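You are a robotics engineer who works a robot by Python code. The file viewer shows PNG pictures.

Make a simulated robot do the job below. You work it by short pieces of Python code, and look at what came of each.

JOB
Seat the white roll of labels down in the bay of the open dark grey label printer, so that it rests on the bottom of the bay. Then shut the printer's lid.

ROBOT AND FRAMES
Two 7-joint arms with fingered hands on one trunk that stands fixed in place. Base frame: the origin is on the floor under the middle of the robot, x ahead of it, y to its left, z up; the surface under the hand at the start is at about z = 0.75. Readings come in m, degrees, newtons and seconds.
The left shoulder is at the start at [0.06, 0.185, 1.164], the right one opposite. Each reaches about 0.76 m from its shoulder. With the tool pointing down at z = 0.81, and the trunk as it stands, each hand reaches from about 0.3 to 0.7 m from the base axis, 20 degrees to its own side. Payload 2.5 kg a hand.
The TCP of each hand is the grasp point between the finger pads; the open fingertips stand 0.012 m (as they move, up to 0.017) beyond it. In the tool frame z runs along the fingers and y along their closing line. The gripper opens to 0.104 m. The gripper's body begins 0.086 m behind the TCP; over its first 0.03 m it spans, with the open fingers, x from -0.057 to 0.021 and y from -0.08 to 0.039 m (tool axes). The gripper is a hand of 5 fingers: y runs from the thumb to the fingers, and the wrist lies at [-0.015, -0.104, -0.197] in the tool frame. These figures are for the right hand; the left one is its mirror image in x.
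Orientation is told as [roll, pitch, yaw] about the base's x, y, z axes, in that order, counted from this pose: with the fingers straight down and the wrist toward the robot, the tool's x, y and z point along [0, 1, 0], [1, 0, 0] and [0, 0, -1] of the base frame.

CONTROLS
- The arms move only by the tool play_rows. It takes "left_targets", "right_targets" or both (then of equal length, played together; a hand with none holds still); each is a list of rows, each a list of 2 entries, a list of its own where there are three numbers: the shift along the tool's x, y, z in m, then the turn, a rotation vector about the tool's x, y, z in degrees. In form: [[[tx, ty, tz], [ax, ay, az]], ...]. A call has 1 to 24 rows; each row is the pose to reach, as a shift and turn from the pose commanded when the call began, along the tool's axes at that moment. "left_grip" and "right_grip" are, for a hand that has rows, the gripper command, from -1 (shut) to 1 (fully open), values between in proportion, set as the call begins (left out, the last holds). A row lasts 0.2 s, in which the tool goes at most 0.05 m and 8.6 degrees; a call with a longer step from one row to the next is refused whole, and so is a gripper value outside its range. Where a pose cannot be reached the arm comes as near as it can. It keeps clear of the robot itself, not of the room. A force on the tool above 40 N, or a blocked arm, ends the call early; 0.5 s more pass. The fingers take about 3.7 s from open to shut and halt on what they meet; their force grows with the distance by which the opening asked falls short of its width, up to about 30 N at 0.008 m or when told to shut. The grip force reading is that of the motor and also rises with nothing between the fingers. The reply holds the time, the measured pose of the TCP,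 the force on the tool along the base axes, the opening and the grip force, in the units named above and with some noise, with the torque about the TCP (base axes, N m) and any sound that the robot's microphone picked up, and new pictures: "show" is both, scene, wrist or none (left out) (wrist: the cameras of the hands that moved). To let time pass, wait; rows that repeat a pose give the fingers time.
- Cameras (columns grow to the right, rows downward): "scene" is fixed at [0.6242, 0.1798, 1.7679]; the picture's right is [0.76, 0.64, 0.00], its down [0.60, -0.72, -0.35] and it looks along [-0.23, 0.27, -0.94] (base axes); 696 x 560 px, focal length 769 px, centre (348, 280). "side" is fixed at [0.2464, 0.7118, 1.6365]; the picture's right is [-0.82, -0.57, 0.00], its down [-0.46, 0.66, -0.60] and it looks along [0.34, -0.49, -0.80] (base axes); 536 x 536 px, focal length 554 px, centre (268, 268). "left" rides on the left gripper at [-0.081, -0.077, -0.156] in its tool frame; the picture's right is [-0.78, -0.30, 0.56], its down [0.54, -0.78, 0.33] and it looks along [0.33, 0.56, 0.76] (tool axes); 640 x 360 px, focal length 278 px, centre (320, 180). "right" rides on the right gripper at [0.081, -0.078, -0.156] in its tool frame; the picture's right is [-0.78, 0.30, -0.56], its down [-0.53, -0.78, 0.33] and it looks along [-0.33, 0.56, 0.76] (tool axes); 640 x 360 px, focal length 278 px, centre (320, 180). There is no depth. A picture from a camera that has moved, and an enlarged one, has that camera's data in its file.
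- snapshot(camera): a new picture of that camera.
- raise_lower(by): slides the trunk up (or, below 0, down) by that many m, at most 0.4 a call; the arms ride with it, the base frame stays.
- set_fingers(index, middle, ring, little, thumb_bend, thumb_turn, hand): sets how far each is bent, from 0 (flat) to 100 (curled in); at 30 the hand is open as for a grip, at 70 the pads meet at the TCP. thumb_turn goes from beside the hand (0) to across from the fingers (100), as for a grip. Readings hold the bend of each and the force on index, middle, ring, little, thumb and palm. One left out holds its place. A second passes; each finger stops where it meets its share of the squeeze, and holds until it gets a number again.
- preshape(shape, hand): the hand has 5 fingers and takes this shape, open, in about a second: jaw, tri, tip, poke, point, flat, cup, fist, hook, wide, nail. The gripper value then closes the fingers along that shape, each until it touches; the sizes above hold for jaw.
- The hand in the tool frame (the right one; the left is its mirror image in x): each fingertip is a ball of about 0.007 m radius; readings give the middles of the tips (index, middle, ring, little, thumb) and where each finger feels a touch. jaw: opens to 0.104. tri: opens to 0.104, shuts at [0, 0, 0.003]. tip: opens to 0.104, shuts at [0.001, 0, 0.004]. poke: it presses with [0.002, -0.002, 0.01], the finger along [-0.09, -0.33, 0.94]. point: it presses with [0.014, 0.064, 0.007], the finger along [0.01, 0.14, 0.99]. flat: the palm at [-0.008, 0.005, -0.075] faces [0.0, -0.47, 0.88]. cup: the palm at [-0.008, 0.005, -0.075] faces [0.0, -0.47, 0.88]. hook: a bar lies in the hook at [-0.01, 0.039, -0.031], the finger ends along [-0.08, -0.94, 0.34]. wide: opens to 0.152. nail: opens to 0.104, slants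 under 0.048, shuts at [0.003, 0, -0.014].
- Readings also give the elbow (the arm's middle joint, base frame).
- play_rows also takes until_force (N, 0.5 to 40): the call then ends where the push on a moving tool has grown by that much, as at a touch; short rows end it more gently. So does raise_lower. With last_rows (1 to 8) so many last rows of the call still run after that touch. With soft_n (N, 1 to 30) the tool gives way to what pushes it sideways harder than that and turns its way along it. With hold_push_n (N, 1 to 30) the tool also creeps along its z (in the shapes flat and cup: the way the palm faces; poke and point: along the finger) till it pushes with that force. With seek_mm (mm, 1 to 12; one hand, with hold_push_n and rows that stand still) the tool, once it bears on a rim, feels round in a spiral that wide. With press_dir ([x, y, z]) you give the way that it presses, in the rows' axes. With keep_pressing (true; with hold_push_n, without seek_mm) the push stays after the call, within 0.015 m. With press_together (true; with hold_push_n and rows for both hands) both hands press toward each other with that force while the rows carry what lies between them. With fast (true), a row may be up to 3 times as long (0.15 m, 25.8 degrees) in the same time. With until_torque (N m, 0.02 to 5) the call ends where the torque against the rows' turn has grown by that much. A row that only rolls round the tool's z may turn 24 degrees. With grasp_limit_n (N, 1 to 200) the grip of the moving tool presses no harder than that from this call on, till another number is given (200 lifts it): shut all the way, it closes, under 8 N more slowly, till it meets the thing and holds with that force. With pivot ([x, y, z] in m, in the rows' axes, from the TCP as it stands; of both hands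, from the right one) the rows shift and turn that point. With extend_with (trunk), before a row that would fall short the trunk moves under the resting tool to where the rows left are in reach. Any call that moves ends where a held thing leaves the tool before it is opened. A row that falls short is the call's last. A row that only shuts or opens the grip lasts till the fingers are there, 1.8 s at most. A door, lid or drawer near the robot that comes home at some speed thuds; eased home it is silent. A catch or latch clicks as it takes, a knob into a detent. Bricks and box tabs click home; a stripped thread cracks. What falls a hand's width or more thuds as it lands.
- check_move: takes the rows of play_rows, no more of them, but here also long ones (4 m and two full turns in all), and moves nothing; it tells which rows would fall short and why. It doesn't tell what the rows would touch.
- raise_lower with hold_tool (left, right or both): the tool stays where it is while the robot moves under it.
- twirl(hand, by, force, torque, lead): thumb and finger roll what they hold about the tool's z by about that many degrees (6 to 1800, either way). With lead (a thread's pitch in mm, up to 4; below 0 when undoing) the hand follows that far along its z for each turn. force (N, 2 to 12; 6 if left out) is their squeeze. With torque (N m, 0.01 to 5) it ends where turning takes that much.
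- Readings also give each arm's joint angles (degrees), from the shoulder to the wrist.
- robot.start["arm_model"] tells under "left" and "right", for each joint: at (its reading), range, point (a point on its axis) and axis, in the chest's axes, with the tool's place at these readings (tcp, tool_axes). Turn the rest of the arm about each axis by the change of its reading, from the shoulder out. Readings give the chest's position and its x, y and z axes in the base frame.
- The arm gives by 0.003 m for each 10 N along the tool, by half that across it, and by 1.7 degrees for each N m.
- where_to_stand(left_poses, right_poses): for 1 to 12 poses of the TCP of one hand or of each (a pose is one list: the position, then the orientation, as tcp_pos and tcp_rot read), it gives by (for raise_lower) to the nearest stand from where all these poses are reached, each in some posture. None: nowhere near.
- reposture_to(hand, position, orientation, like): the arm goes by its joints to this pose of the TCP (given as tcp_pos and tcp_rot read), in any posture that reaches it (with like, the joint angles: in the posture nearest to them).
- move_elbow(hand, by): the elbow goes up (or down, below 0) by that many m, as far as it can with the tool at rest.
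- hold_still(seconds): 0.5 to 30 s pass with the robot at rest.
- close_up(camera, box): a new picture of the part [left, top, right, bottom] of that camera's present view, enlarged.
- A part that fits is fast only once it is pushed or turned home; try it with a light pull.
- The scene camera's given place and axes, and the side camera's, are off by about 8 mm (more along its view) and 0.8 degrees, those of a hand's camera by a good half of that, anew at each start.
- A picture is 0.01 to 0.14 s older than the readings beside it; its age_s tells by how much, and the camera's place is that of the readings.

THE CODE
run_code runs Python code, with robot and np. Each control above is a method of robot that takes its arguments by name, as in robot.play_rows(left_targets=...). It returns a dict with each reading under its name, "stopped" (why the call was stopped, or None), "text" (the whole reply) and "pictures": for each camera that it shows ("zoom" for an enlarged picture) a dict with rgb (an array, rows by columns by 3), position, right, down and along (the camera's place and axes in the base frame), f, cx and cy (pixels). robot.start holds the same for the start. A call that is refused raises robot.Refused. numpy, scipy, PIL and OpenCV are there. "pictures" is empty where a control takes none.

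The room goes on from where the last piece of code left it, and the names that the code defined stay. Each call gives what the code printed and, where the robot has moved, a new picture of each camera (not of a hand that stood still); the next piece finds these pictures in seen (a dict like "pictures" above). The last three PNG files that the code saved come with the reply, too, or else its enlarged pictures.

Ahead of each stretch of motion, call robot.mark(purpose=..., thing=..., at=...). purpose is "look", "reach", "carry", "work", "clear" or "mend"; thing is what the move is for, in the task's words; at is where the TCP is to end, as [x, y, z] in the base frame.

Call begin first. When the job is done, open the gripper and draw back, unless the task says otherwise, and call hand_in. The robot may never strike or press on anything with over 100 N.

Request:
begin()

```text
The code runs in /workdir/runs/start0.
time_s: 0.0
left_tcp_pos: [0.3193, 0.4511, 1.1289]
left_tcp_rot: [0.1, 0.0, 0.1]
left_ft_force: [0.1, 0.8, -0.8]
left_torque: [-0.02, 0.0, 0.04]
left_gripper_width: 0.1041
left_gripper_force: 0.0
left_shape: jaw
left_bend: [30.0, 30.0, 30.0, 30.0, 30.0, 97.0]
left_finger forces: [0.0, 0.0, 0.0, 0.0, 0.1, 0.0]
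left_fingertips: [[-0.0067, 0.0587, 0.0024], [0.011, 0.0594, 0.0038], [0.0275, 0.0598, -0.0003], [0.0426, 0.0573, -0.0189], [0.0005, -0.0597, 0.0017]]
left_joint angles: [5.9, 73.8, 51.8, 103.3, 80.2, -112.0, 0.6]
left_elbow: [0.0811, 0.4494, 1.1047]
right_tcp_pos: [0.5466, 0.026, 1.1614]
right_tcp_rot: [0.0, 0.0, -0.1]
right_ft_force: [-0.3, -1.1, 0.4]
right_torque: [-0.01, 0.03, 0.0]
right_gripper_width: 0.1037
right_gripper_force: 0.0
right_shape: jaw
right_bend: [30.0, 30.0, 30.0, 30.0, 30.0, 97.0]
right_finger forces: [0.1, 0.0, 0.1, 0.0, 0.1, 0.0]
right_fingertips: [[0.0054, 0.0586, 0.002], [-0.0114, 0.0597, 0.0039], [-0.028, 0.0593, -0.0004], [-0.0435, 0.057, -0.0195], [-0.0001, -0.0596, 0.0027]]
right_joint angles: [89.1, -8.0, -35.0, 63.8, 24.2, -110.8, 37.7]
right_elbow: [0.3262, -0.1385, 1.176]
trunk travel left (down, up): [-0.559, 0.381]
chest position: [0.0015, 0.0003, 1.1629]
chest axes: [[1.0, 0.0, 0.0], [0.0, 1.0, 0.0], [0.0, 0.0, 1.0]]
at 0 s; pictures: scene, right, left, side
```

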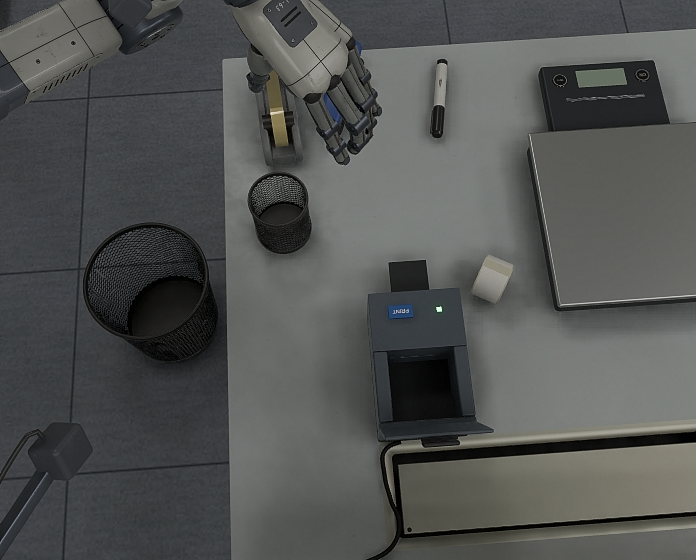

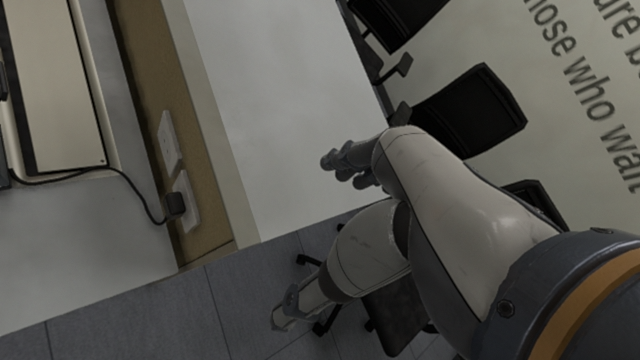

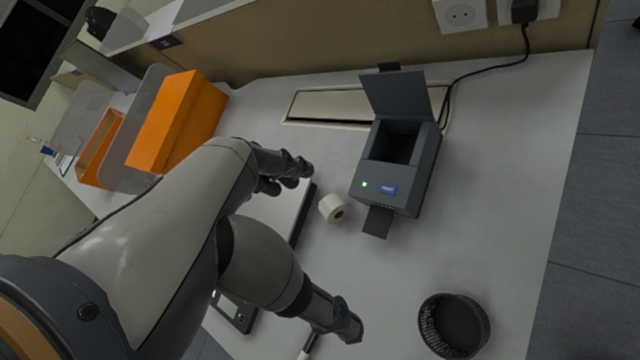

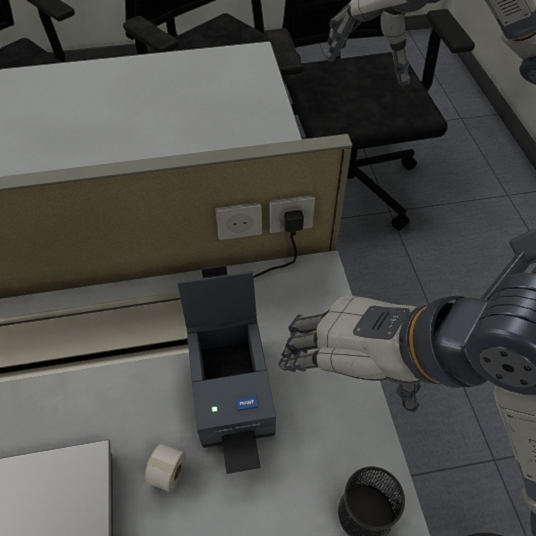

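```python
from PIL import Image
import pickle
S=robot.start
print(S.keys())
for k,p in S['pictures'].items():
    print(k,{a:(np.round(b,4).tolist() if a!='rgb' else b.shape) for a,b in p.items()})
print(S['arm_model'])
z1=robot.close_up(camera='scene',box=[345,240,535,460])
z2=robot.close_up(camera='side',box=[120,255,310,505])
z3=robot.close_up(camera='left',box=[300,50,470,250])
for i,z in enumerate([z1,z2,z3]):
    p=z['pictures']['zoom']; print({a:(np.round(b,4).tolist() if a!='rgb' else b.shape) for a,b in p.items()})
```

```text
dict_keys(['stopped', 'text', 'time_s', 'left_tcp_pos', 'left_tcp_rot', 'left_ft_force', 'left_torque', 'left_gripper_width', 'left_gripper_force', 'left_shape', 'left_bend', 'left_finger forces', 'left_fingertips', 'left_joint angles', 'left_elbow', 'right_tcp_pos', 'right_tcp_rot', 'right_ft_force', 'right_torque', 'right_gripper_width', 'right_gripper_force', 'right_shape', 'right_bend', 'right_finger forces', 'right_fingertips', 'right_joint angles', 'right_elbow', 'trunk travel left (down, up)', 'chest position', 'chest axes', 'pictures', 'arm_model'])
scene {'position': [0.6242, 0.1798, 1.7679], 'right': [0.7644, 0.6447, 0.0], 'down': [0.6033, -0.7153, -0.3526], 'along': [-0.2273, 0.2695, -0.9358], 'f': 769.3, 'cx': 348.0, 'cy': 280.0, 'age_s': 0.052, 'rgb': (560, 696, 3)}
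right {'position': [0.4692, 0.1062, 1.3174], 'right': [0.2963, -0.7757, 0.5573], 'down': [-0.7767, -0.5352, -0.332], 'along': [0.5558, -0.3345, -0.7611], 'f': 278.4, 'cx': 320.0, 'cy': 180.0, 'age_s': 0.041, 'rgb': (360, 640, 3)}
left {'position': [0.2418, 0.3708, 1.2845], 'right': [-0.2952, -0.7763, -0.557], 'down': [-0.7781, 0.5336, -0.3313], 'along': [0.5544, 0.3356, -0.7615], 'f': 278.4, 'cx': 320.0, 'cy': 180.0, 'age_s': 0.055, 'rgb': (360, 640, 3)}
side {'position': [0.2464, 0.7118, 1.6365], 'right': [-0.8197, -0.5727, 0.0], 'down': [-0.4589, 0.6567, -0.5984], 'along': [0.3428, -0.4906, -0.8012], 'f': 553.8, 'cx': 268.0, 'cy': 268.0, 'age_s': 0.022, 'rgb': (536, 536, 3)}
{'left': {'at': [5.94, 73.83, 51.8, 103.32, 80.25, -111.95, 0.57], 'range': [[-66.0, 170.0], [-23.0, 147.0], [-147.0, 147.0], [2.0, 144.0], [-164.0, 164.0], [-115.0, 115.0], [-172.0, 172.0]], 'point': [[0.06, 0.1262, 0.0], [0.06, 0.185, 0.0], [0.0623, 0.2628, -0.0224], [0.0785, 0.4487, -0.0585], [0.1245, 0.4677, 0.0111], [0.2157, 0.4663, 0.1626], [0.2488, 0.4663, 0.1186]], 'axis': [[0.0, -1.0, 0.0], [0.9946, 0.0, 0.1035], [-0.0288, -0.9604, 0.2771], [0.8431, -0.1723, -0.5094], [-0.5159, 0.0082, -0.8566], [-0.0067, -1.0, -0.0055], [-0.6016, -0.0003, 0.7988]], 'slides': [False, False, False, False, False, False, False], 'tcp': [0.3201, 0.4513, -0.0347], 'tool_axes': [[-0.0011, 1.0, -0.0004], [1.0, 0.0011, -0.0002], [-0.0002, -0.0004, -1.0]]}, 'right': {'at': [89.11, -8.03, -35.02, 63.82, 24.18, -110.85, 37.7], 'range': [[-66.0, 170.0], [-23.0, 147.0], [-147.0, 147.0], [2.0, 144.0], [-164.0, 164.0], [-115.0, 115.0], [-172.0, 172.0]], 'point': [[0.06, -0.1262, 0.0], [0.06, -0.185, 0.0], [0.1402, -0.1737, -0.0012], [0.326, -0.1359, 0.0123], [0.3756, -0.0909, 0.0654], [0.4422, 0.0102, 0.1943], [0.4753, 0.0102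, 0.1504]], 'axis': [[0.0, -1.0, 0.0], [-0.0155, 0.0, -0.9999], [0.9901, 0.1397, -0.0153], [0.1233, -0.8109, 0.572], [0.3763, 0.5716, 0.7292], [0.4886, -0.7911, 0.368], [0.6018, 0.0001, -0.7987]], 'slides': [False, False, False, False, False, False, False], 'tcp': [0.5466, 0.0252, -0.0029], 'tool_axes': [[-0.0002, 1.0, 0.0], [1.0, 0.0002, 0.0], [0.0, 0.0, -1.0]]}}
{'position': [0.6242, 0.1798, 1.7679], 'right': [0.7644, 0.6447, 0.0], 'down': [0.6033, -0.7153, -0.3526], 'along': [-0.2273, 0.2695, -0.9358], 'f': 1958.2, 'cx': 113.8, 'cy': 101.8, 'age_s': 0.052, 'rgb': (560, 696, 3)}
{'position': [0.2464, 0.7118, 1.6365], 'right': [-0.8197, -0.5727, 0.0], 'down': [-0.4589, 0.6567, -0.5984], 'along': [0.3428, -0.4906, -0.8012], 'f': 1187.4, 'cx': 381.6, 'cy': 27.9, 'age_s': 0.022, 'rgb': (536, 536, 3)}
{'position': [0.2418, 0.3708, 1.2845], 'right': [-0.2952, -0.7763, -0.557], 'down': [-0.7781, 0.5336, -0.3313], 'along': [0.5544, 0.3356, -0.7615], 'f': 501.1, 'cx': 203.0, 'cy': 234.0, 'age_s': 0.055, 'rgb': (360, 640, 3)}
at 0 s; pictures: 002_zoom.png, 003_zoom.png, 004_zoom.png
```

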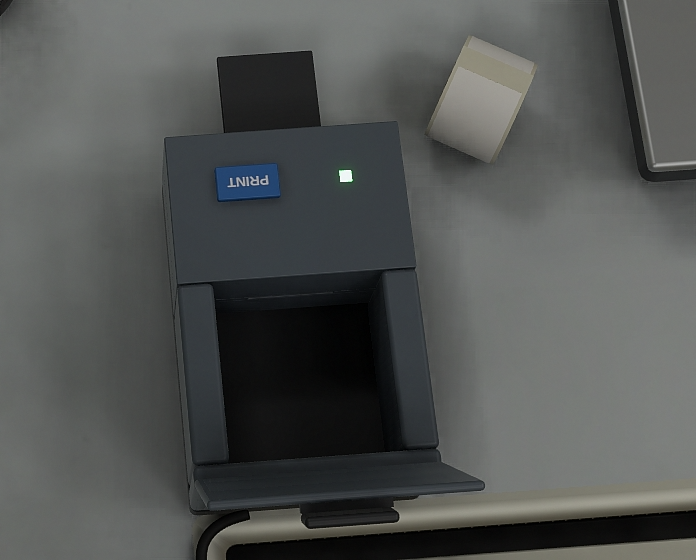

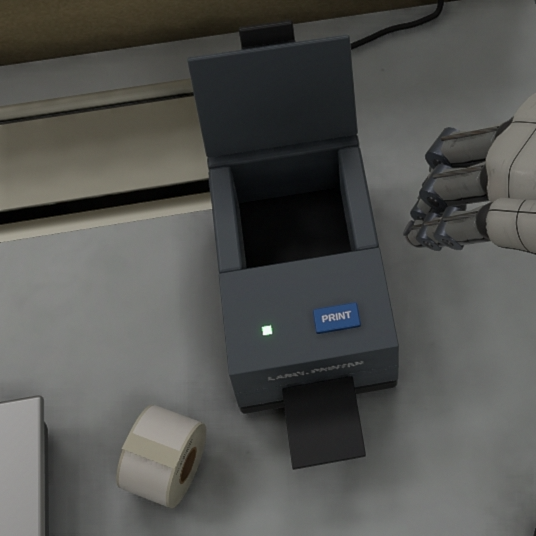

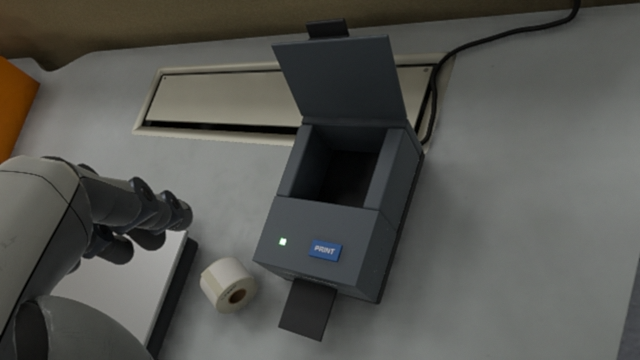

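```python
Z1,Z2,Z3=[z['pictures']['zoom'] for z in (z1,z2,z3)]
def ray(p,uv):
    d=np.array(p['along'])+np.array(p['right'])*(uv[0]-p['cx'])/p['f']+np.array(p['down'])*(uv[1]-p['cy'])/p['f']
    return np.array(p['position']),d/np.linalg.norm(d)
def proj(p,X):
    d=np.array(X)-np.array(p['position']);z=d@np.array(p['along'])
    return np.array([p['cx']+p['f']*(d@np.array(p['right']))/z,p['cy']+p['f']*(d@np.array(p['down']))/z])
def tri(*obs):
    A=np.zeros((3,3));b=np.zeros(3)
    for p,uv in obs:
        o,d=ray(p,uv);M=np.eye(3)-np.outer(d,d);A+=M;b+=M@o
    X=np.linalg.solve(A,b)
    return X,[np.round(proj(p,X)-uv,1).tolist() for p,uv in obs]
def onz(p,uv,z):
    o,d=ray(p,uv);return o+d*(z-o[2])/d[2]
F={'led':[(346,176),(267,330),(283,242)],
'btn':[(248,181),(337,316),(325,250)],
'frontTop_ledside':[(398,121),(229,374),(253,260)],
'frontTop_btnside':[(165,137),(398,346),(356,288)],
'seam_led':[(415,267),(220,273),(276,196)],
'seam_btn':[(177,284),(379,248),(379,210)],
'lid_led':[(485,487),(190,61),(272,45)],
'lid_btn':[(207,507),(350,39),(388,36)],
'tray_led':[(312,51),(293,469),(278,326)],
'tray_btn':[(217,57),(366,456),(320,342)],
'bayF_led':[(383,270),(243,269),(291,198)],
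'bayF_btn':[(213,283),(355,252),(362,208)],
'bayB_led':[(405,449),(230,166),(312,125)],
'bayB_btn':[(228,461),(339,149),(388,129)],
}
for k,v in F.items():
    X,e=tri(*zip((Z1,Z2,Z3),v));X2,e2=tri(*zip((Z1,Z2),v[:2]));X3,e3=tri((Z1,v[0]),(Z3,v[2]))
    print(k,X.round(4),e,X2.round(4),X3.round(4))
r1=robot.close_up(camera='scene',box=[455,240,535,320])
r2=robot.close_up(camera='side',box=[125,425,210,510])
r3=robot.close_up(camera='left',box=[290,180,396,240])
```

```text
led [0.5072 0.4891 0.8304] [[-14.1, 2.5], [-6.6, 2.3], [-2.2, -1.3]] [0.5077 0.4896 0.8352] [0.5105 0.4937 0.8217]
btn [0.4714 0.4536 0.8348] [[-15.1, 2.5], [-6.7, 2.3], [-2.7, -1.4]] [0.4722 0.4544 0.8398] [0.4744 0.4578 0.8258]
frontTop_ledside [0.5093 0.5292 0.829 ] [[-14.8, 3.9], [-6.8, 2.4], [-2.7, -1.1]] [0.5098 0.5297 0.8349] [0.5127 0.5345 0.82  ]
frontTop_btnside [0.4235 0.4459 0.8309] [[-15.4, 2.2], [-6.3, 2.9], [-3.4, -2.0]] [0.4249 0.4468 0.8364] [0.4258 0.4503 0.82  ]
seam_led [0.5627 0.4739 0.8291] [[-13.9, 3.2], [-5.9, 2.4], [-2.3, -1.3]] [0.563  0.4744 0.8345] [0.5661 0.4779 0.8215]
seam_btn [0.4782 0.3908 0.8321] [[-13.6, 2.2], [-5.7, 1.0], [-2.8, -0.3]] [0.4787 0.3921 0.8356] [0.4808 0.3931 0.8265]
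lid_led [0.6507 0.3854 0.9258] [[-14.0, 2.6], [-6.0, 1.7], [-1.7, -1.1]] [0.6504 0.386  0.9296] [0.6541 0.3879 0.9215]
lid_btn [0.5654 0.3026 0.9273] [[-12.8, 1.7], [-5.1, 1.4], [-2.1, -0.7]] [0.5656 0.3035 0.9302] [0.5679 0.304  0.9239]
tray_led [0.4442 0.5468 0.7889] [[-14.6, 2.8], [-8.4, 0.8], [-2.2, -0.1]] [0.4445 0.5475 0.7928] [0.4476 0.5523 0.7791]
tray_btn [0.407 0.511 0.79 ] [[-15.0, 1.8], [-8.1, 1.5], [-2.4, -0.9]] [0.4078 0.5116 0.7942] [0.4098 0.5167 0.7782]
bayF_led [0.5511 0.4615 0.8277] [[-16.0, 4.8], [-5.8, 2.9], [-3.5, -1.3]] [0.5515 0.4627 0.8348] [0.5544 0.4657 0.8194]
bayF_btn [0.4913 0.4031 0.8301] [[-13.6, 2.4], [-5.6, 1.5], [-2.8, -0.7]] [0.4918 0.4042 0.8341] [0.4939 0.4056 0.8239]
bayB_led [0.6139 0.3996 0.83  ] [[-12.1, 1.4], [-5.6, 1.7], [-1.2, -1.2]] [0.614  0.4    0.8337] [0.6173 0.4024 0.8243]
bayB_btn [0.5522 0.3397 0.8312] [[-13.6, 1.6], [-5.3, 2.6], [-2.1, -1.7]] [0.5528 0.3406 0.8362] [0.5551 0.3421 0.8244]
at 0 s; pictures: 005_zoom.png, 006_zoom.png, 007_zoom.png
```

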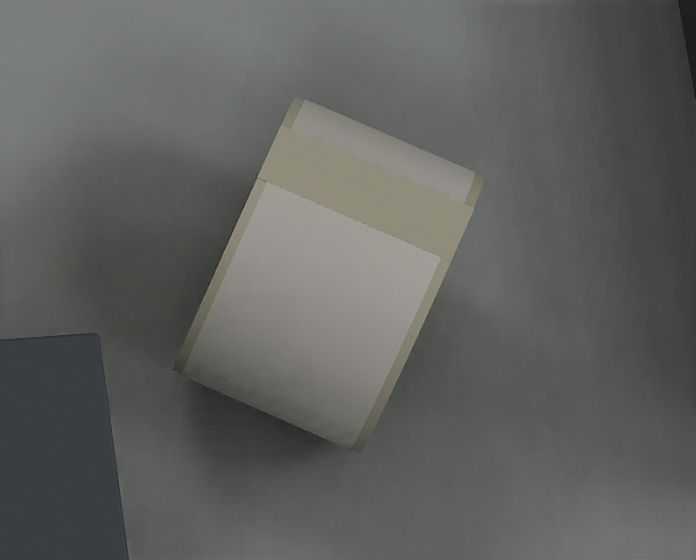

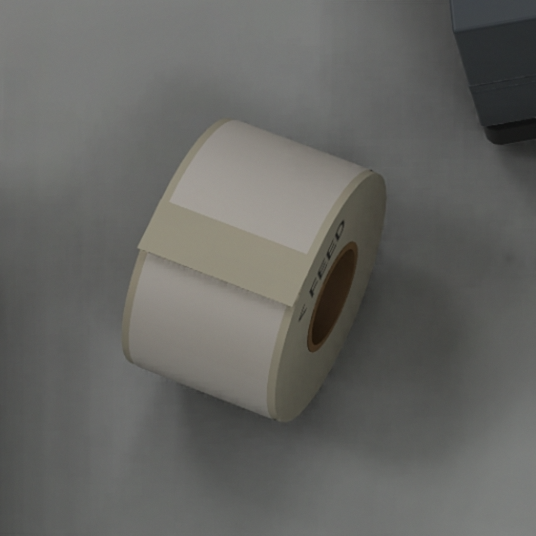

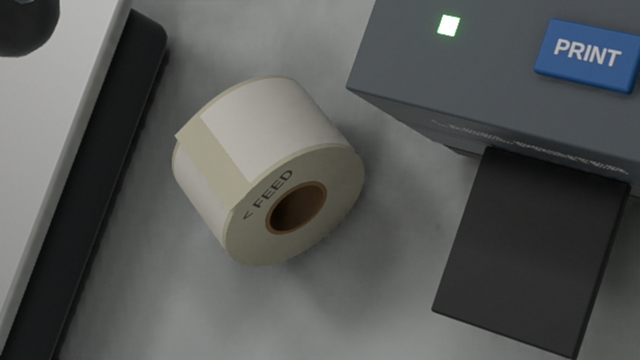

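```python
from scipy.spatial.transform import Rotation as Rot
import cv2
R1,R2,R3=[z['pictures']['zoom'] for z in (r1,r2,r3)]
R0=np.array([[0,1,0],[1,0,0],[0,0,-1.]]).T
def Rm(rpy): return Rot.from_euler('xyz',rpy,degrees=True).as_matrix()@R0
def rpy(R): return Rot.from_matrix(R@R0.T).as_euler('xyz',degrees=True)
def tips(s,h): return np.array(s[h+'_tcp_pos'])+np.array(s[h+'_fingertips'])@Rm(s[h+'_tcp_rot']).T
TL=tips(S,'left');TR=tips(S,'right')
def draw(p,pts,name,rad=None):
    im=np.ascontiguousarray(p['rgb']).copy()
    for X in pts:
        u=proj(p,X)
        r=2 if rad is None else int(rad*p['f']/((np.array(X)-p['position'])@np.array(p['along'])))
        cv2.circle(im,(int(round(u[0])),int(round(u[1]))),r,(255,0,0),1)
    Image.fromarray(im).save(name)
H1=robot.close_up(camera='scene',box=[235,50,395,180])['pictures']['zoom']
H2=robot.close_up(camera='side',box=[270,280,430,440])['pictures']['zoom']
H3=robot.close_up(camera='side',box=[310,0,430,120])['pictures']['zoom']
draw(H1,TL,'a.png',.007);draw(H2,TL,'b.png',.007);draw(H3,TR,'c.png',.007)
```

```text
at 0 s; pictures: a.png, b.png, c.png
```

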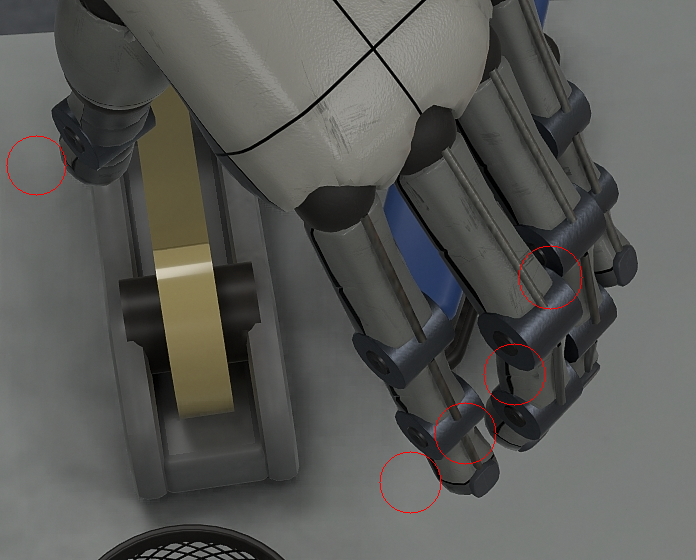

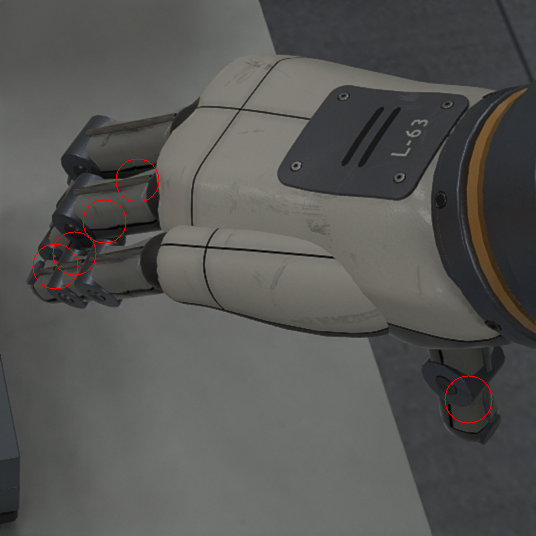

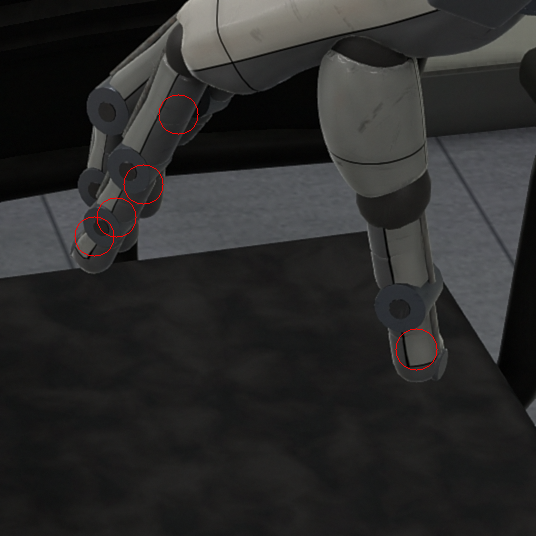

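```python
H4=robot.close_up(camera='left',box=[200,130,420,360])['pictures']['zoom']
draw(H4,TL,'a.png',.007)
B1=robot.close_up(camera='scene',box=[365,335,505,455])['pictures']['zoom']
B2=robot.close_up(camera='side',box=[165,260,295,390])['pictures']['zoom']
def bright(p,name,g=0.55):
    Image.fromarray((255*(p['rgb']/255.)**g).astype(np.uint8)).resize((int(p['rgb'].shape[1]*1.5),int(p['rgb'].shape[0]*1.5)),Image.BICUBIC).save(name)
bright(B1,'b.png');bright(B2,'c.png')
```

```text
at 0 s; pictures: a.png, b.png, c.png
```

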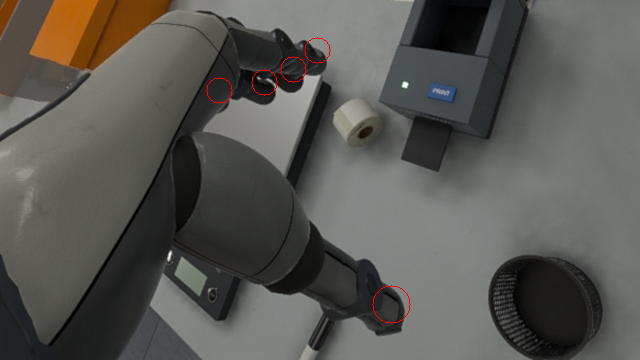

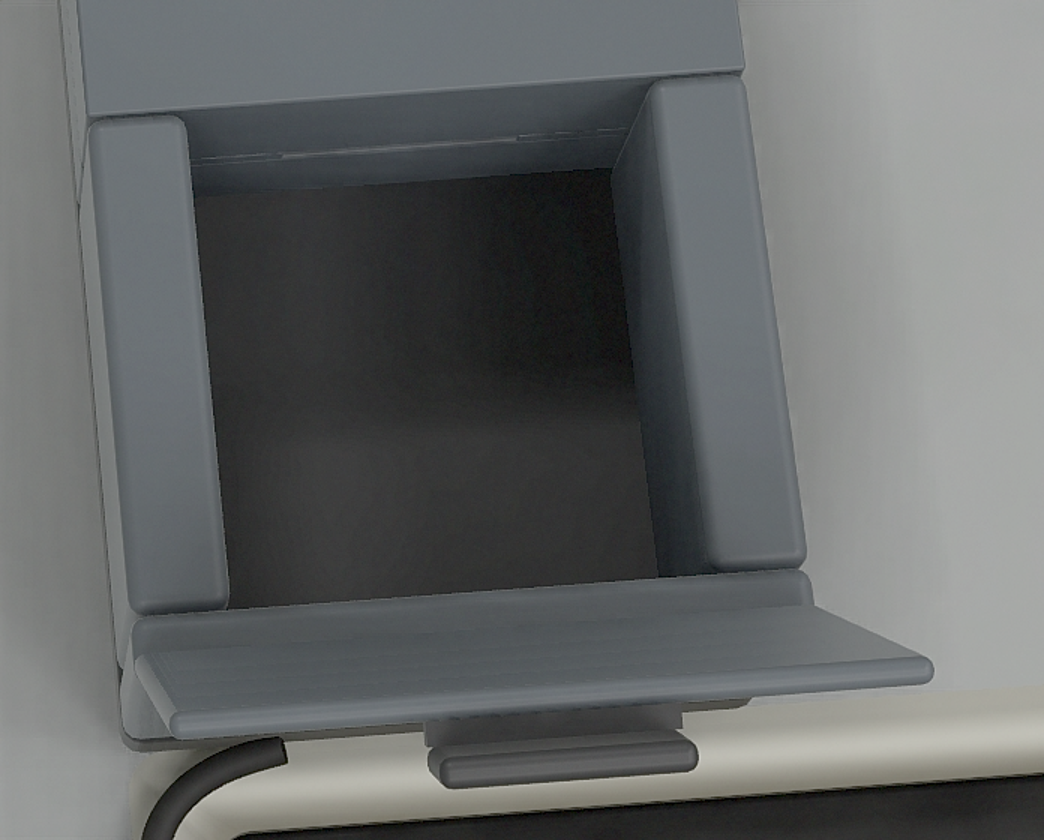

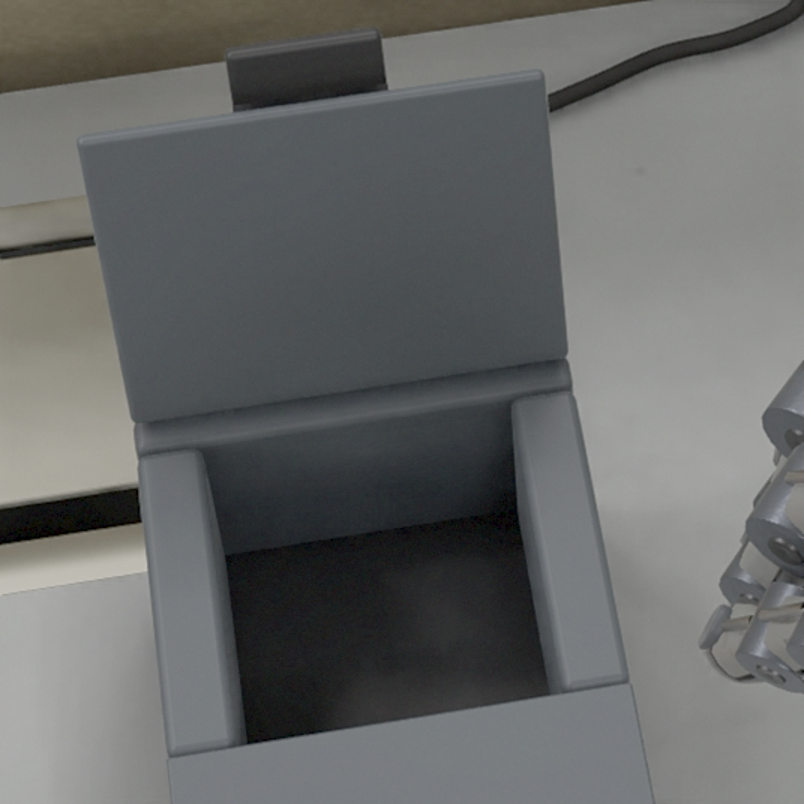

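```python
from scipy.optimize import least_squares
P0=S['pictures']
def adj(p,c):
    q=dict(p);R=Rot.from_rotvec(c[3:]).as_matrix()
    q['position']=np.array(p['position'])+c[:3]
    for k in('right','down','along'):q[k]=R@np.array(p[k])
    return q
obs={k:[(0,Z1,v[0]),(1,Z2,v[1]),(2,Z3,v[2])] for k,v in F.items()}
for k,v in {'end_feed':[(284,126),(293,306),(229,211)],'end_far':[(473,208),(137,248),(175,136)],'lab_feed':[(267,183),(307,252),(248,181)],'lab_far':[(440,256),(171,202),(199,115)]}.items():
    obs[k]=[(0,R1,v[0]),(1,R2,v[1]),(2,R3,v[2])]
obs['scale']=[(0,Z1,(648,169)),(1,Z2,(41,398)),(2,Z3,(187,232))]
obs['socket']=[(1,P0['side'],(240,223)),(2,P0['left'],(460,15))]
obs['tcorner']=[(1,P0['side'],(338,251)),(2,P0['left'],(593,49))]
known=[(0,H1,(465,468),TL[0]),(0,H1,(92,155),TL[4]),(0,H1,(606,262),TL[3]),(0,H1,(518,422),TL[1]),
(1,H2,(52,283),TL[3]),(1,H2,(470,418),TL[4]),(1,H3,(416,360),TR[4]),(1,H3,(93,252),TR[0]),
(2,H4,(315,53),TL[0]),(2,H4,(387,310),TL[4])]
keys=list(obs)
X0=np.array([tri(*[(p,uv) for i,p,uv in obs[k]])[0] for k in keys])
f0=[769.3,553.8,278.4]
def res(x):
    c=x[:18].reshape(3,6);X=x[18:].reshape(-1,3);r=[]
    for j,k in enumerate(keys):
        for i,p,uv in obs[k]: r+=list((proj(adj(p,c[i]),X[j])-uv)*f0[i]/p['f']/0.5)
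    for i,p,uv,Y in known: r+=list((proj(adj(p,c[i]),Y)-uv)*f0[i]/p['f']/[1.5,1.5,3][i])
    for i in range(3):
        s=[1,1,.55][i]; r+=list(c[i,:3]/(.006*s))+list(c[i,3:]/np.radians(.55*s))
    return np.array(r)
sol=least_squares(res,np.r_[np.zeros(18),X0.ravel()],loss='soft_l1')
C=sol.x[:18].reshape(3,6);XX=dict(zip(keys,sol.x[18:].reshape(-1,3)))
print(sol.cost,C[:,:3].round(4),np.degrees(C[:,3:]).round(2))
for k in keys:print(k,XX[k].round(4))
print(res(sol.x)[-38:].round(1))
```

```text
19.247118531364876 [[-0.0018 -0.0045  0.0024]
 [ 0.0031 -0.0039 -0.0019]
 [-0.0002 -0.0032  0.0046]] [[-0.35  0.18  0.55]
 [-0.15 -0.02 -0.05]
 [-0.25 -0.14 -0.06]]
led [0.5047 0.4814 0.8373]
btn [0.4695 0.4461 0.841 ]
frontTop_ledside [0.5065 0.5213 0.837 ]
frontTop_btnside [0.4222 0.4383 0.8365]
seam_led [0.5598 0.4665 0.8365]
seam_btn [0.4766 0.3836 0.8375]
lid_led [0.6477 0.3793 0.9319]
lid_btn [0.5638 0.2962 0.9324]
tray_led [0.4417 0.5385 0.7958]
tray_btn [0.4053 0.5027 0.7962]
bayF_led [0.5483 0.4547 0.8361]
bayF_btn [0.4894 0.3959 0.8358]
bayB_led [0.6111 0.3926 0.8365]
bayB_btn [0.5506 0.3329 0.8369]
end_feed [0.5039 0.5874 0.8112]
end_far [0.5419 0.5977 0.8109]
lab_feed [0.5089 0.576  0.8119]
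lab_far [0.5428 0.5854 0.8116]
scale [0.6182 0.6018 0.7966]
socket [0.682  0.1771 0.863 ]
tcorner [0.5318 0.0549 0.7632]
[-0.   0.2  0.3 -0.6 -0.   0.5  0.2 -0.2  0.5 -0.1  0.1 -0.3 -0.  -0.
 -0.  -0.9  0.3  1.1  0.1 -0.3 -0.3 -0.8  0.4 -0.6  0.3  1.   0.5 -0.6
 -0.3 -0.3 -0.  -0.1 -0.1 -1.   1.4 -0.8 -0.5 -0.2]
at 0 s; pictures: none, as the robot has not moved
```

```python
cam={'scene':0,'side':1,'left':2}
A=lambda p,i:adj(p,C[i])
# printer frame: u to the back, v toward LED side
v=(XX['frontTop_ledside']-XX['frontTop_btnside'])+(XX['seam_led']-XX['seam_btn'])+(XX['lid_led']-XX['lid_btn']);v[2]=0;v/=np.linalg.norm(v)
u=np.array([v[1],-v[0],0]);ez=np.array([0,0,1.])
bayc=np.mean([XX[k] for k in keys if k.startswith('bay')],0)
print(u,v,bayc,np.degrees(np.arctan2(v[1],v[0])))
PF=lambda X:np.array([(X-bayc)@u,(X-bayc)@v,X[2]])
for k in keys:print(k,PF(XX[k]).round(4))
def onplane(p,uv,X,n):
    o,d=ray(p,uv);return o+d*((X-o)@n)/(d@n)
b1,b2=A(B1,0),A(B2,1)
q=lambda a,b:(a/1.5,b/1.5)
print('floor front',PF(onplane(b1,q(611,168),XX['bayF_led'],u)),PF(onplane(b1,q(611,168),XX['bayF_led'],v)))
print('floor back',PF(onplane(b2,q(226,555),XX['bayB_led'],u)),PF(onplane(b2,q(519,511),XX['bayB_led'],u)))
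for n,a,b in [('tabL',(692,750),(230,52)),('tabB',(445,770),(378,34)),('lidL',(930,662),(82,141)),('lidB',(174,717),(541,74)),('hingeL',(815,606),(135,421)),('hingeB',(138,655),(567,357))]:
    X,e=tri((b1,q(*a)),(b2,q(*b)));print(n,PF(X).round(4),e)
# roll
rr=[A(R1,0),A(R2,1),A(R3,2)]
def circ(x,s,n=360):
    c=x[:3];a=np.array([np.cos(x[3]),np.sin(x[3]),0]);b=np.cross(ez,a);t=np.linspace(0,2*np.pi,n)
    return c+s*a*x[5]/2+x[4]*(np.outer(np.cos(t),b)+np.outer(np.sin(t),ez))
pts=[(0,-1,[(297,97),(174,370),(258,178),(215,275)]),(0,1,[(484,177),(361,451),(450,262),(405,360)]),
(1,-1,[(372,170),(386,205),(283,421),(275,400),(293,306),(330,222),(340,350),(372,275)]),(1,1,[(228,120),(190,152),(124,340),(130,361),(160,203)]),
(2,-1,[(365,175),(335,143),(224,240),(255,266),(330,228),(270,170)]),(2,1,[(272,76),(225,90),(172,160)])]
def rres(x):
    r=[]
    for i,s,L in pts:
        cc=np.array([proj(rr[i],X) for X in circ(x,s,720)])
        for uv in L:r.append(np.min(np.linalg.norm(cc-uv,axis=1)))
    return np.array(r)
so=least_squares(rres,[.525,.58,.785,.28,.027,.038],x_scale=[.01,.01,.01,.1,.01,.01],diff_step=1e-4);roll=so.x;print(roll,np.degrees(roll[3]),so.fun.round(1))
for i,n in enumerate('abc'):draw(rr[i],np.r_[circ(roll,1,40),circ(roll,-1,40)],n+'.png')
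```

```text
[ 0.70369616 -0.71050103  0.        ] [0.71050103 0.70369616 0.        ] [0.54986246 0.39404123 0.83631433] 44.72430500031959
led [-0.0939  0.0294  0.8373]
btn [-0.0936 -0.0204  0.841 ]
frontTop_ledside [-0.121   0.0587  0.837 ]
frontTop_btnside [-0.1213 -0.0596  0.8365]
seam_led [-0.0445  0.058   0.8365]
seam_btn [-0.0442 -0.0594  0.8375]
lid_led [0.0793 0.0592 0.9319]
lid_btn [ 0.0793 -0.0589  0.9324]
tray_led [-0.1787  0.0248  0.7958]
tray_btn [-0.179  -0.0263  0.7962]
bayF_led [-0.0442  0.0416  0.8361]
bayF_btn [-0.0438 -0.0416  0.8358]
bayB_led [0.0441 0.0425 0.8365]
bayB_btn [ 0.0439 -0.0425  0.8369]
end_feed [-0.1697  0.1034  0.8112]
end_far [-0.1503  0.1377  0.8109]
lab_feed [-0.1581  0.0989  0.8119]
lab_far [-0.1409  0.1297  0.8116]
scale [-0.0995  0.1947  0.7966]
socket [ 0.2471 -0.0588  0.863 ]
tcorner [ 0.2283 -0.2515  0.7632]
floor front [-0.04418212  0.04197453  0.77293486] [-0.04352909  0.04159834  0.77553314]
floor back [0.04408723 0.04112744 0.77663635] [ 0.04408723 -0.04238502  0.77642649]
tabL [0.0904 0.0189 0.9471] [[1.7, 0.3], [1.1, -0.1]]
tabB [ 0.0906 -0.0185  0.9459] [[1.9, 0.3], [1.1, -0.1]]
lidL [0.078  0.0586 0.9353] [[0.7, 0.2], [0.5, -0.1]]
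lidB [ 0.0783 -0.058   0.9363] [[2.3, 0.4], [1.4, -0.1]]
hingeL [0.0526 0.0584 0.841 ] [[0.8, 0.2], [0.6, -0.2]]
hingeB [ 0.0527 -0.0587  0.8412] [[0.4, 0.2], [0.2, -0.2]]
[0.52579574 0.58079476 0.78186155 0.26497795 0.02967226 0.03912587] 15.182118203819947 [1.3 0.  0.5 0.5 0.7 0.4 0.9 0.4 1.  1.4 0.4 1.1 1.3 1.  1.9 3.6 3.8 0.5
 1.  0.1 0.9 0.7 3.1 0.5 1.2 3.  1.6 0.7 1.2 0.5]
at 0 s; pictures: a.png, b.png, c.png
```

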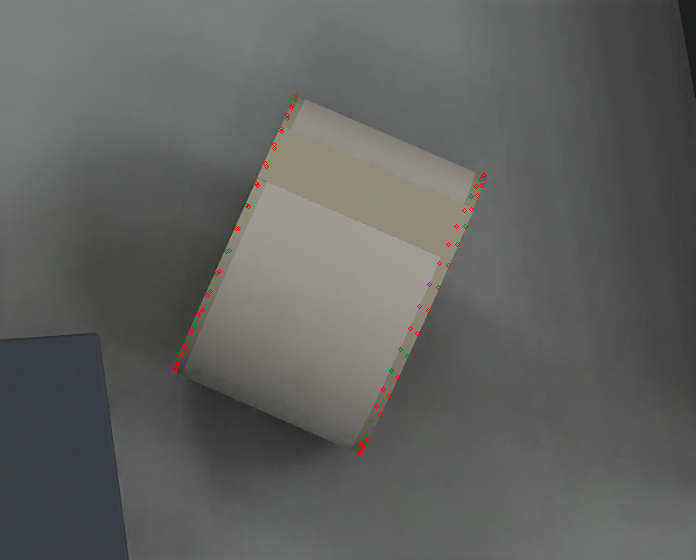

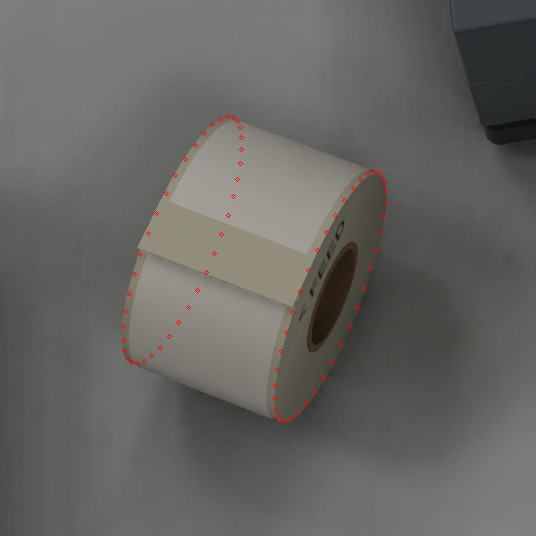

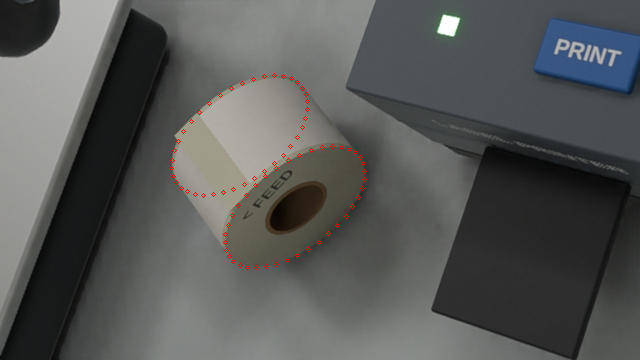

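```python
sd=A(P0['side'],1)
for uv in [(350,146),(350,136),(0,189),(0,177),(338,251)]:
    X=onplane(sd,uv,bayc+u*0.255,u);print(uv,X.round(3),PF(X).round(3))
print(tri((sd,(350,146)),(P0['right'],(239,249))), tri((sd,(348,135)),(P0['right'],(261,242))))
print('right tips',[PF(t).round(3) for t in TR])
def ori(yaw,tilt):
    # tilt>0: wrist leans toward -x_tool
    return Rm([0,0,yaw])@Rot.from_rotvec([0,np.radians(tilt),0]).as_matrix()
rc=roll[:3].copy();ry=np.degrees(roll[3]);py=np.degrees(np.arctan2(v[1],v[0]))
for t in (0,10,15,20,25):
    Rg=ori(ry,t);pg=rc-Rg[:,2]*0.022
    w=pg+Rg@[0.015,-0.104,-0.197]
    poses=[list(pg)+list(rpy(Rg)),list(pg+[0,0,.1])+list(rpy(Rg)),[bayc[0],bayc[1],.826]+list(rpy(ori(py,0))),[bayc[0],bayc[1],.93]+list(rpy(ori(py,0))),list(bayc+u*.11+ez*.14)+list(rpy(ori(py,20)))]
    o=robot.where_to_stand(left_poses=[[float(a) for a in p] for p in poses])
    print(t,w.round(3),np.linalg.norm(w-[.06,.185,1.164]).round(3),o['text'])
```

```text
(350, 146) [0.55  0.035 1.013] [ 0.255 -0.253  1.013]
(350, 136) [0.552 0.037 1.034] [ 0.255 -0.25   1.034]
(0, 189) [0.955 0.437 1.008] [0.255 0.318 1.008]
(0, 177) [0.949 0.43  1.032] [0.255 0.309 1.032]
(338, 251) [0.543 0.029 0.728] [ 0.255 -0.262  0.728]
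(array([0.5525269 , 0.0320955 , 1.00987818]), [[-0.8, -0.3], [-0.4, 1.3]]) (array([0.56852691, 0.01382733, 1.01406466]), [[-1.3, -0.6], [-0.7, 2.1]])
right tips [array([ 0.297, -0.216,  1.159]), array([ 0.309, -0.227,  1.158]), array([ 0.321, -0.239,  1.162]), array([ 0.33 , -0.252,  1.181]), array([ 0.217, -0.304,  1.159])]
0 [0.421 0.568 1.001] 0.551 by: None
10 [0.432 0.531 1.   ] 0.534 by: None
15 [0.436 0.513 0.997] 0.526 by: None
20 [0.441 0.495 0.993] 0.52 by: None
25 [0.446 0.477 0.987] 0.516 by: None
at 0 s; pictures: scene, side
```

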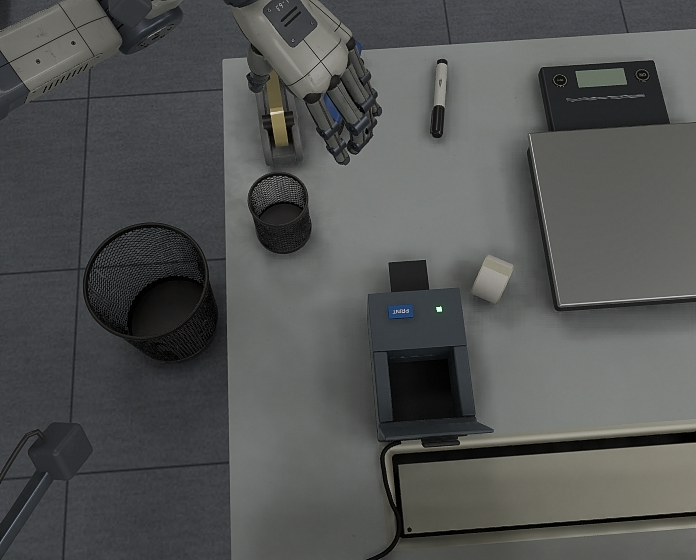

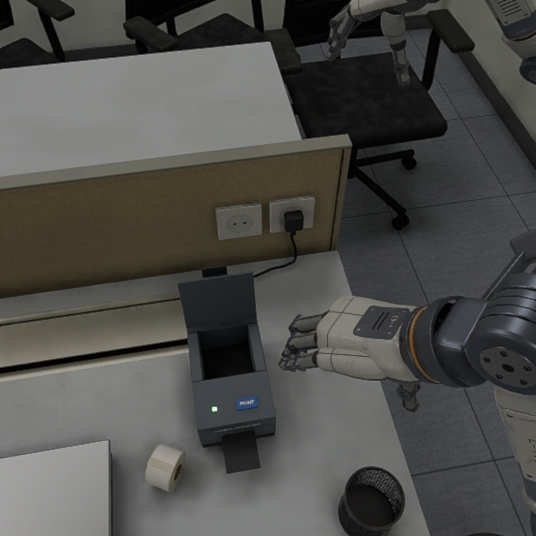

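```python
def wts(*PR):
    return robot.where_to_stand(left_poses=[[float(a) for a in list(p)+list(rpy(R))] for p,R in PR])['text']
for t in (10,15,20,25,30,35,40):
    Rg=ori(ry,t);pg=rc-Rg[:,2]*0.022
    print(t,wts((pg,Rg)),wts((pg+[0,0,.1],Rg)))
for t in (-10,0,10,20):
    print('bay',t,wts(([bayc[0],bayc[1],.826],ori(py,t))),wts(([bayc[0],bayc[1],.93],ori(py,t))),wts((bayc+u*.11+ez*.14,ori(py,t))))
def rel(p0,Ra,p,R):
    return [(Ra.T@(np.array(p)-p0)).tolist(),np.degrees(Rot.from_matrix(Ra.T@R).as_rotvec()).tolist()]
pc=np.array(S['left_tcp_pos']);Rc=Rm(S['left_tcp_rot'])
for t in (15,20,30):
    Rg=ori(ry,t);pg=rc-Rg[:,2]*0.022
    print(robot.check_move(left_targets=[rel(pc,Rc,pg-Rg[:,2]*.08,Rg),rel(pc,Rc,pg,Rg)])['text'])
```

```text
10 by: None by: None
15 by: -0.1 by: 0.0
20 by: -0.1 by: 0.0
25 by: -0.2 by: -0.1
30 by: -0.2 by: -0.1
35 by: -0.2 by: -0.1
40 by: -0.2 by: -0.1
bay -10 by: -0.1 by: 0.0 by: 0.0
bay 0 by: -0.1 by: 0.0 by: 0.0
bay 10 by: -0.1 by: 0.0 by: None
bay 20 by: -0.1 by: 0.0 by: None
every row is in reach
left fingertips at the last pose, as now bent (base frame): [[0.585, 0.585, 0.799], [0.582, 0.601, 0.802], [0.579, 0.616, 0.81], [0.574, 0.625, 0.833], [0.471, 0.56, 0.801]]
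every row is in reach
left fingertips at the last pose, as now bent (base frame): [[0.586, 0.584, 0.798], [0.582, 0.6, 0.803], [0.58, 0.614, 0.812], [0.575, 0.621, 0.835], [0.471, 0.558, 0.801]]
every row is in reach
left fingertips at the last pose, as now bent (base frame): [[0.586, 0.581, 0.795], [0.583, 0.596, 0.803], [0.581, 0.609, 0.815], [0.577, 0.611, 0.839], [0.472, 0.555, 0.799]]
at 0 s; pictures: scene, side
```

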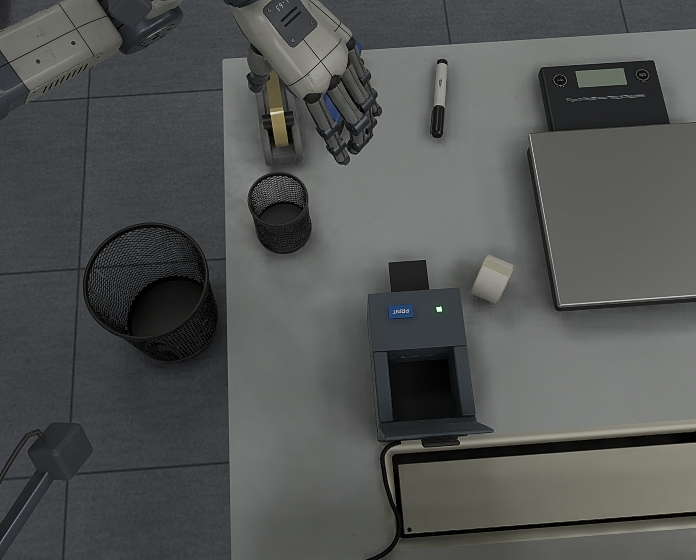

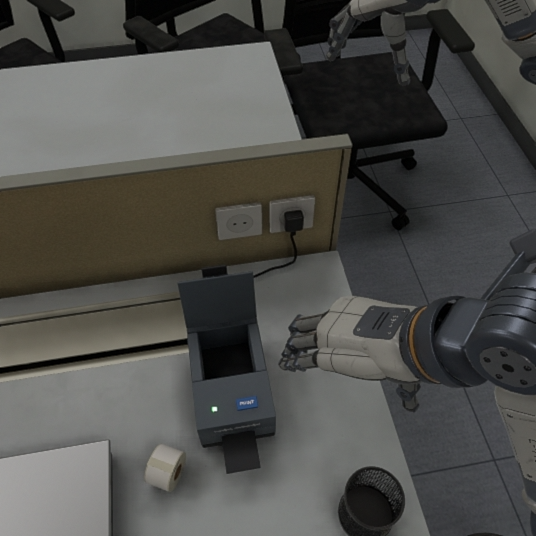

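```python
AM=S['arm_model']['left']
def fk(qd,chest):
    T=np.eye(4);pts=[]
    for i in range(7):
        p=np.array(AM['point'][i]);a=np.array(AM['axis'][i]);a=a/np.linalg.norm(a)
        pts.append(T[:3,:3]@p+T[:3,3]+chest)
        R=Rot.from_rotvec(a*np.radians(qd[i]-AM['at'][i])).as_matrix();M=np.eye(4);M[:3,:3]=R;M[:3,3]=p-R@p;T=T@M
    return T[:3,:3]@AM['tcp']+T[:3,3]+chest,T[:3,:3]@np.array(AM['tool_axes']).T,np.array(pts)
lo,hi=np.array(AM['range']).T
def ik(p,R,q0,chest):
    def f(qd):
        pp,RR,_=fk(qd,chest);return np.r_[(pp-p)*1000,np.degrees(Rot.from_matrix(RR.T@R).as_rotvec())*3,(qd-q0)*0.02]
    s=least_squares(f,np.clip(q0,lo+.1,hi-.1),bounds=(lo,hi));return s.x,np.linalg.norm(s.fun[:6])
Rg=ori(ry,18);pg=rc-Rg[:,2]*0.022
W=lambda uu,vv,z:np.array([*(bayc+u*uu+v*vv)[:2],z])
seq=[(pg-Rg[:,2]*.09,Rg),(pg,Rg),(pg+[0,0,.11],Rg),(W(0,0,.92),ori(py,0)),(W(0,0,.826),ori(py,0)),(W(0,0,.98),ori(py,0)),(W(.125,0,.98),ori(py,0)),(W(.125,0,.925),ori(py,0)),(W(.125,0,.925),ori(py,15)),(W(.125,0,.925),ori(0,0)),(W(.125,0,.925),ori(-20,0)),(W(-.03,0,.85),ori(0,0)),(W(-.03,0,.85),ori(py,0))]
for dz in (0,-.08):
    qd=np.array(AM['at']);ch=np.array(S['chest position'])+[0,0,dz]
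    for p,R in seq:
        qd,e=ik(p,R,qd,ch);pt=fk(qd,ch)[2];print(dz,qd.round(0),round(e,1),pt[3].round(3),pt[5].round(3))
print(robot.check_move(left_targets=[rel(pc,Rc,p,R) for p,R in seq])['text'])
sc=A(P0['scene'],0)
print('cup rim',tri((sc,(279,199)),(sd,(373,496))), 'table',onz(sc,(223,60),.753),onz(sc,(230,540),.753),'tape',onz(sc,(278,110),.82))
```

```text
0 [ 44.  43.  -3.  55.  22. -65. -12.] 0.0 [0.213 0.369 1.034] [0.446 0.475 1.081]
0 [ 46.  40.  -3.  32.  24. -45. -20.] 0.0 [0.225 0.358 1.033] [0.439 0.502 0.995]
0 [ 48.  46.  -3.  51.  24. -66. -17.] 0.0 [0.215 0.378 1.052] [0.439 0.502 1.105]
0 [ 41.  26.  -0.  80.   1. -92.  33.] 0.0 [0.237 0.305 0.994] [0.465 0.331 1.117]
0 [ 33.  24.  -1.  72.  -1. -77.  37.] 0.0 [0.213 0.294 0.967] [0.465 0.331 1.023]
0 [  49.   27.   -1.   81.    1. -100.   30.] 0.0 [0.257 0.309 1.022] [0.465 0.331 1.177]
0 [ 67.  13. -11.  51.  -8. -89.  40.] 0.0 [0.312 0.241 1.077] [0.553 0.242 1.177]
0 [ 61.  13. -12.  50.  -8. -83.  43.] 0.0 [0.302 0.24  1.051] [0.553 0.242 1.122]
0 [ 77.   5. -19.  18. -16. -77.  44.] 0.1 [0.328 0.203 1.121] [0.589 0.206 1.119]
0 [ 58.  20.  -5.  53.  22. -75.  -8.] 0.0 [0.288 0.277 1.046] [0.533 0.32  1.122]
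0 [ 65.  21.  -3.  38.  33. -74. -36.] 0.0 [0.299 0.283 1.076] [0.545 0.355 1.122]
0 [ 31.  29.  17.  72.  30. -77. -24.] 0.0 [0.199 0.321 0.973] [0.424 0.43  1.047]
0 [ 32.  17.  15.  79.  -9. -81.  23.] 0.0 [0.214 0.271 0.956] [0.444 0.353 1.047]
-0.08 [ 53.  46.  -5.  59.  23. -76. -13.] 0.0 [0.224 0.379 0.985] [0.446 0.475 1.081]
-0.08 [ 46.  45.  -3.  48.  25. -61. -16.] 0.0 [0.213 0.376 0.964] [0.439 0.502 0.995]
-0.08 [ 59.  48.  -6.  52.  24. -76. -18.] 0.0 [0.228 0.385 1.007] [0.439 0.502 1.105]
-0.08 [  53.   29.   -4.   80.    3. -102.   31.] 0.0 [0.261 0.316 0.955] [0.465 0.331 1.117]
-0.08 [ 40.  28.  -2.  79.   3. -90.  35.] 0.0 [0.23  0.31  0.912] [0.465 0.331 1.023]
-0.08 [  63.   29.   -6.   77.    3. -108.   28.] 0.0 [0.281 0.315 0.993] [0.465 0.331 1.177]
-0.08 [ 79.  13. -15.  46.  -5. -95.  37.] 0.0 [0.324 0.241 1.052] [0.553 0.242 1.177]
-0.08 [ 70.  14. -15.  50.  -5. -91.  40.] 0.0 [0.316 0.245 1.013] [0.553 0.242 1.122]
-0.08 [ 85.   6. -22.  19. -12. -85.  39.] 0.1 [0.332 0.205 1.08 ] [0.589 0.206 1.119]
-0.08 [ 68.  21.  -6.  53.  21. -84.  -8.] 0.0 [0.304 0.279 1.006] [0.533 0.32  1.122]
-0.08 [ 75.  22.  -4.  38.  31. -83. -33.] 0.0 [0.309 0.284 1.036] [0.545 0.355 1.122]
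-0.08 [ 40.  30.  17.  77.  28. -90. -21.] 0.0 [0.223 0.327 0.918] [0.424 0.43  1.047]
-0.08 [ 40.  21.  12.  85.  -7. -94.  22.] 0.0 [0.237 0.286 0.903] [0.444 0.353 1.047]
every row is in reach
left fingertips at the last pose, as now bent (base frame): [[0.575, 0.451, 0.847], [0.564, 0.464, 0.846], [0.552, 0.477, 0.85], [0.54, 0.486, 0.869], [0.488, 0.373, 0.849]]
cup rim (array([0.2486458 , 0.45962857, 0.8500894 ]), [[-0.2, 0.0], [-0.2, -0.1]]) table [-0.023179    0.61254518  0.753     ] [0.48408849 0.0990892  0.753     ] tape [0.1394318  0.57310379 0.82      ]
at 0 s; pictures: scene, side
```

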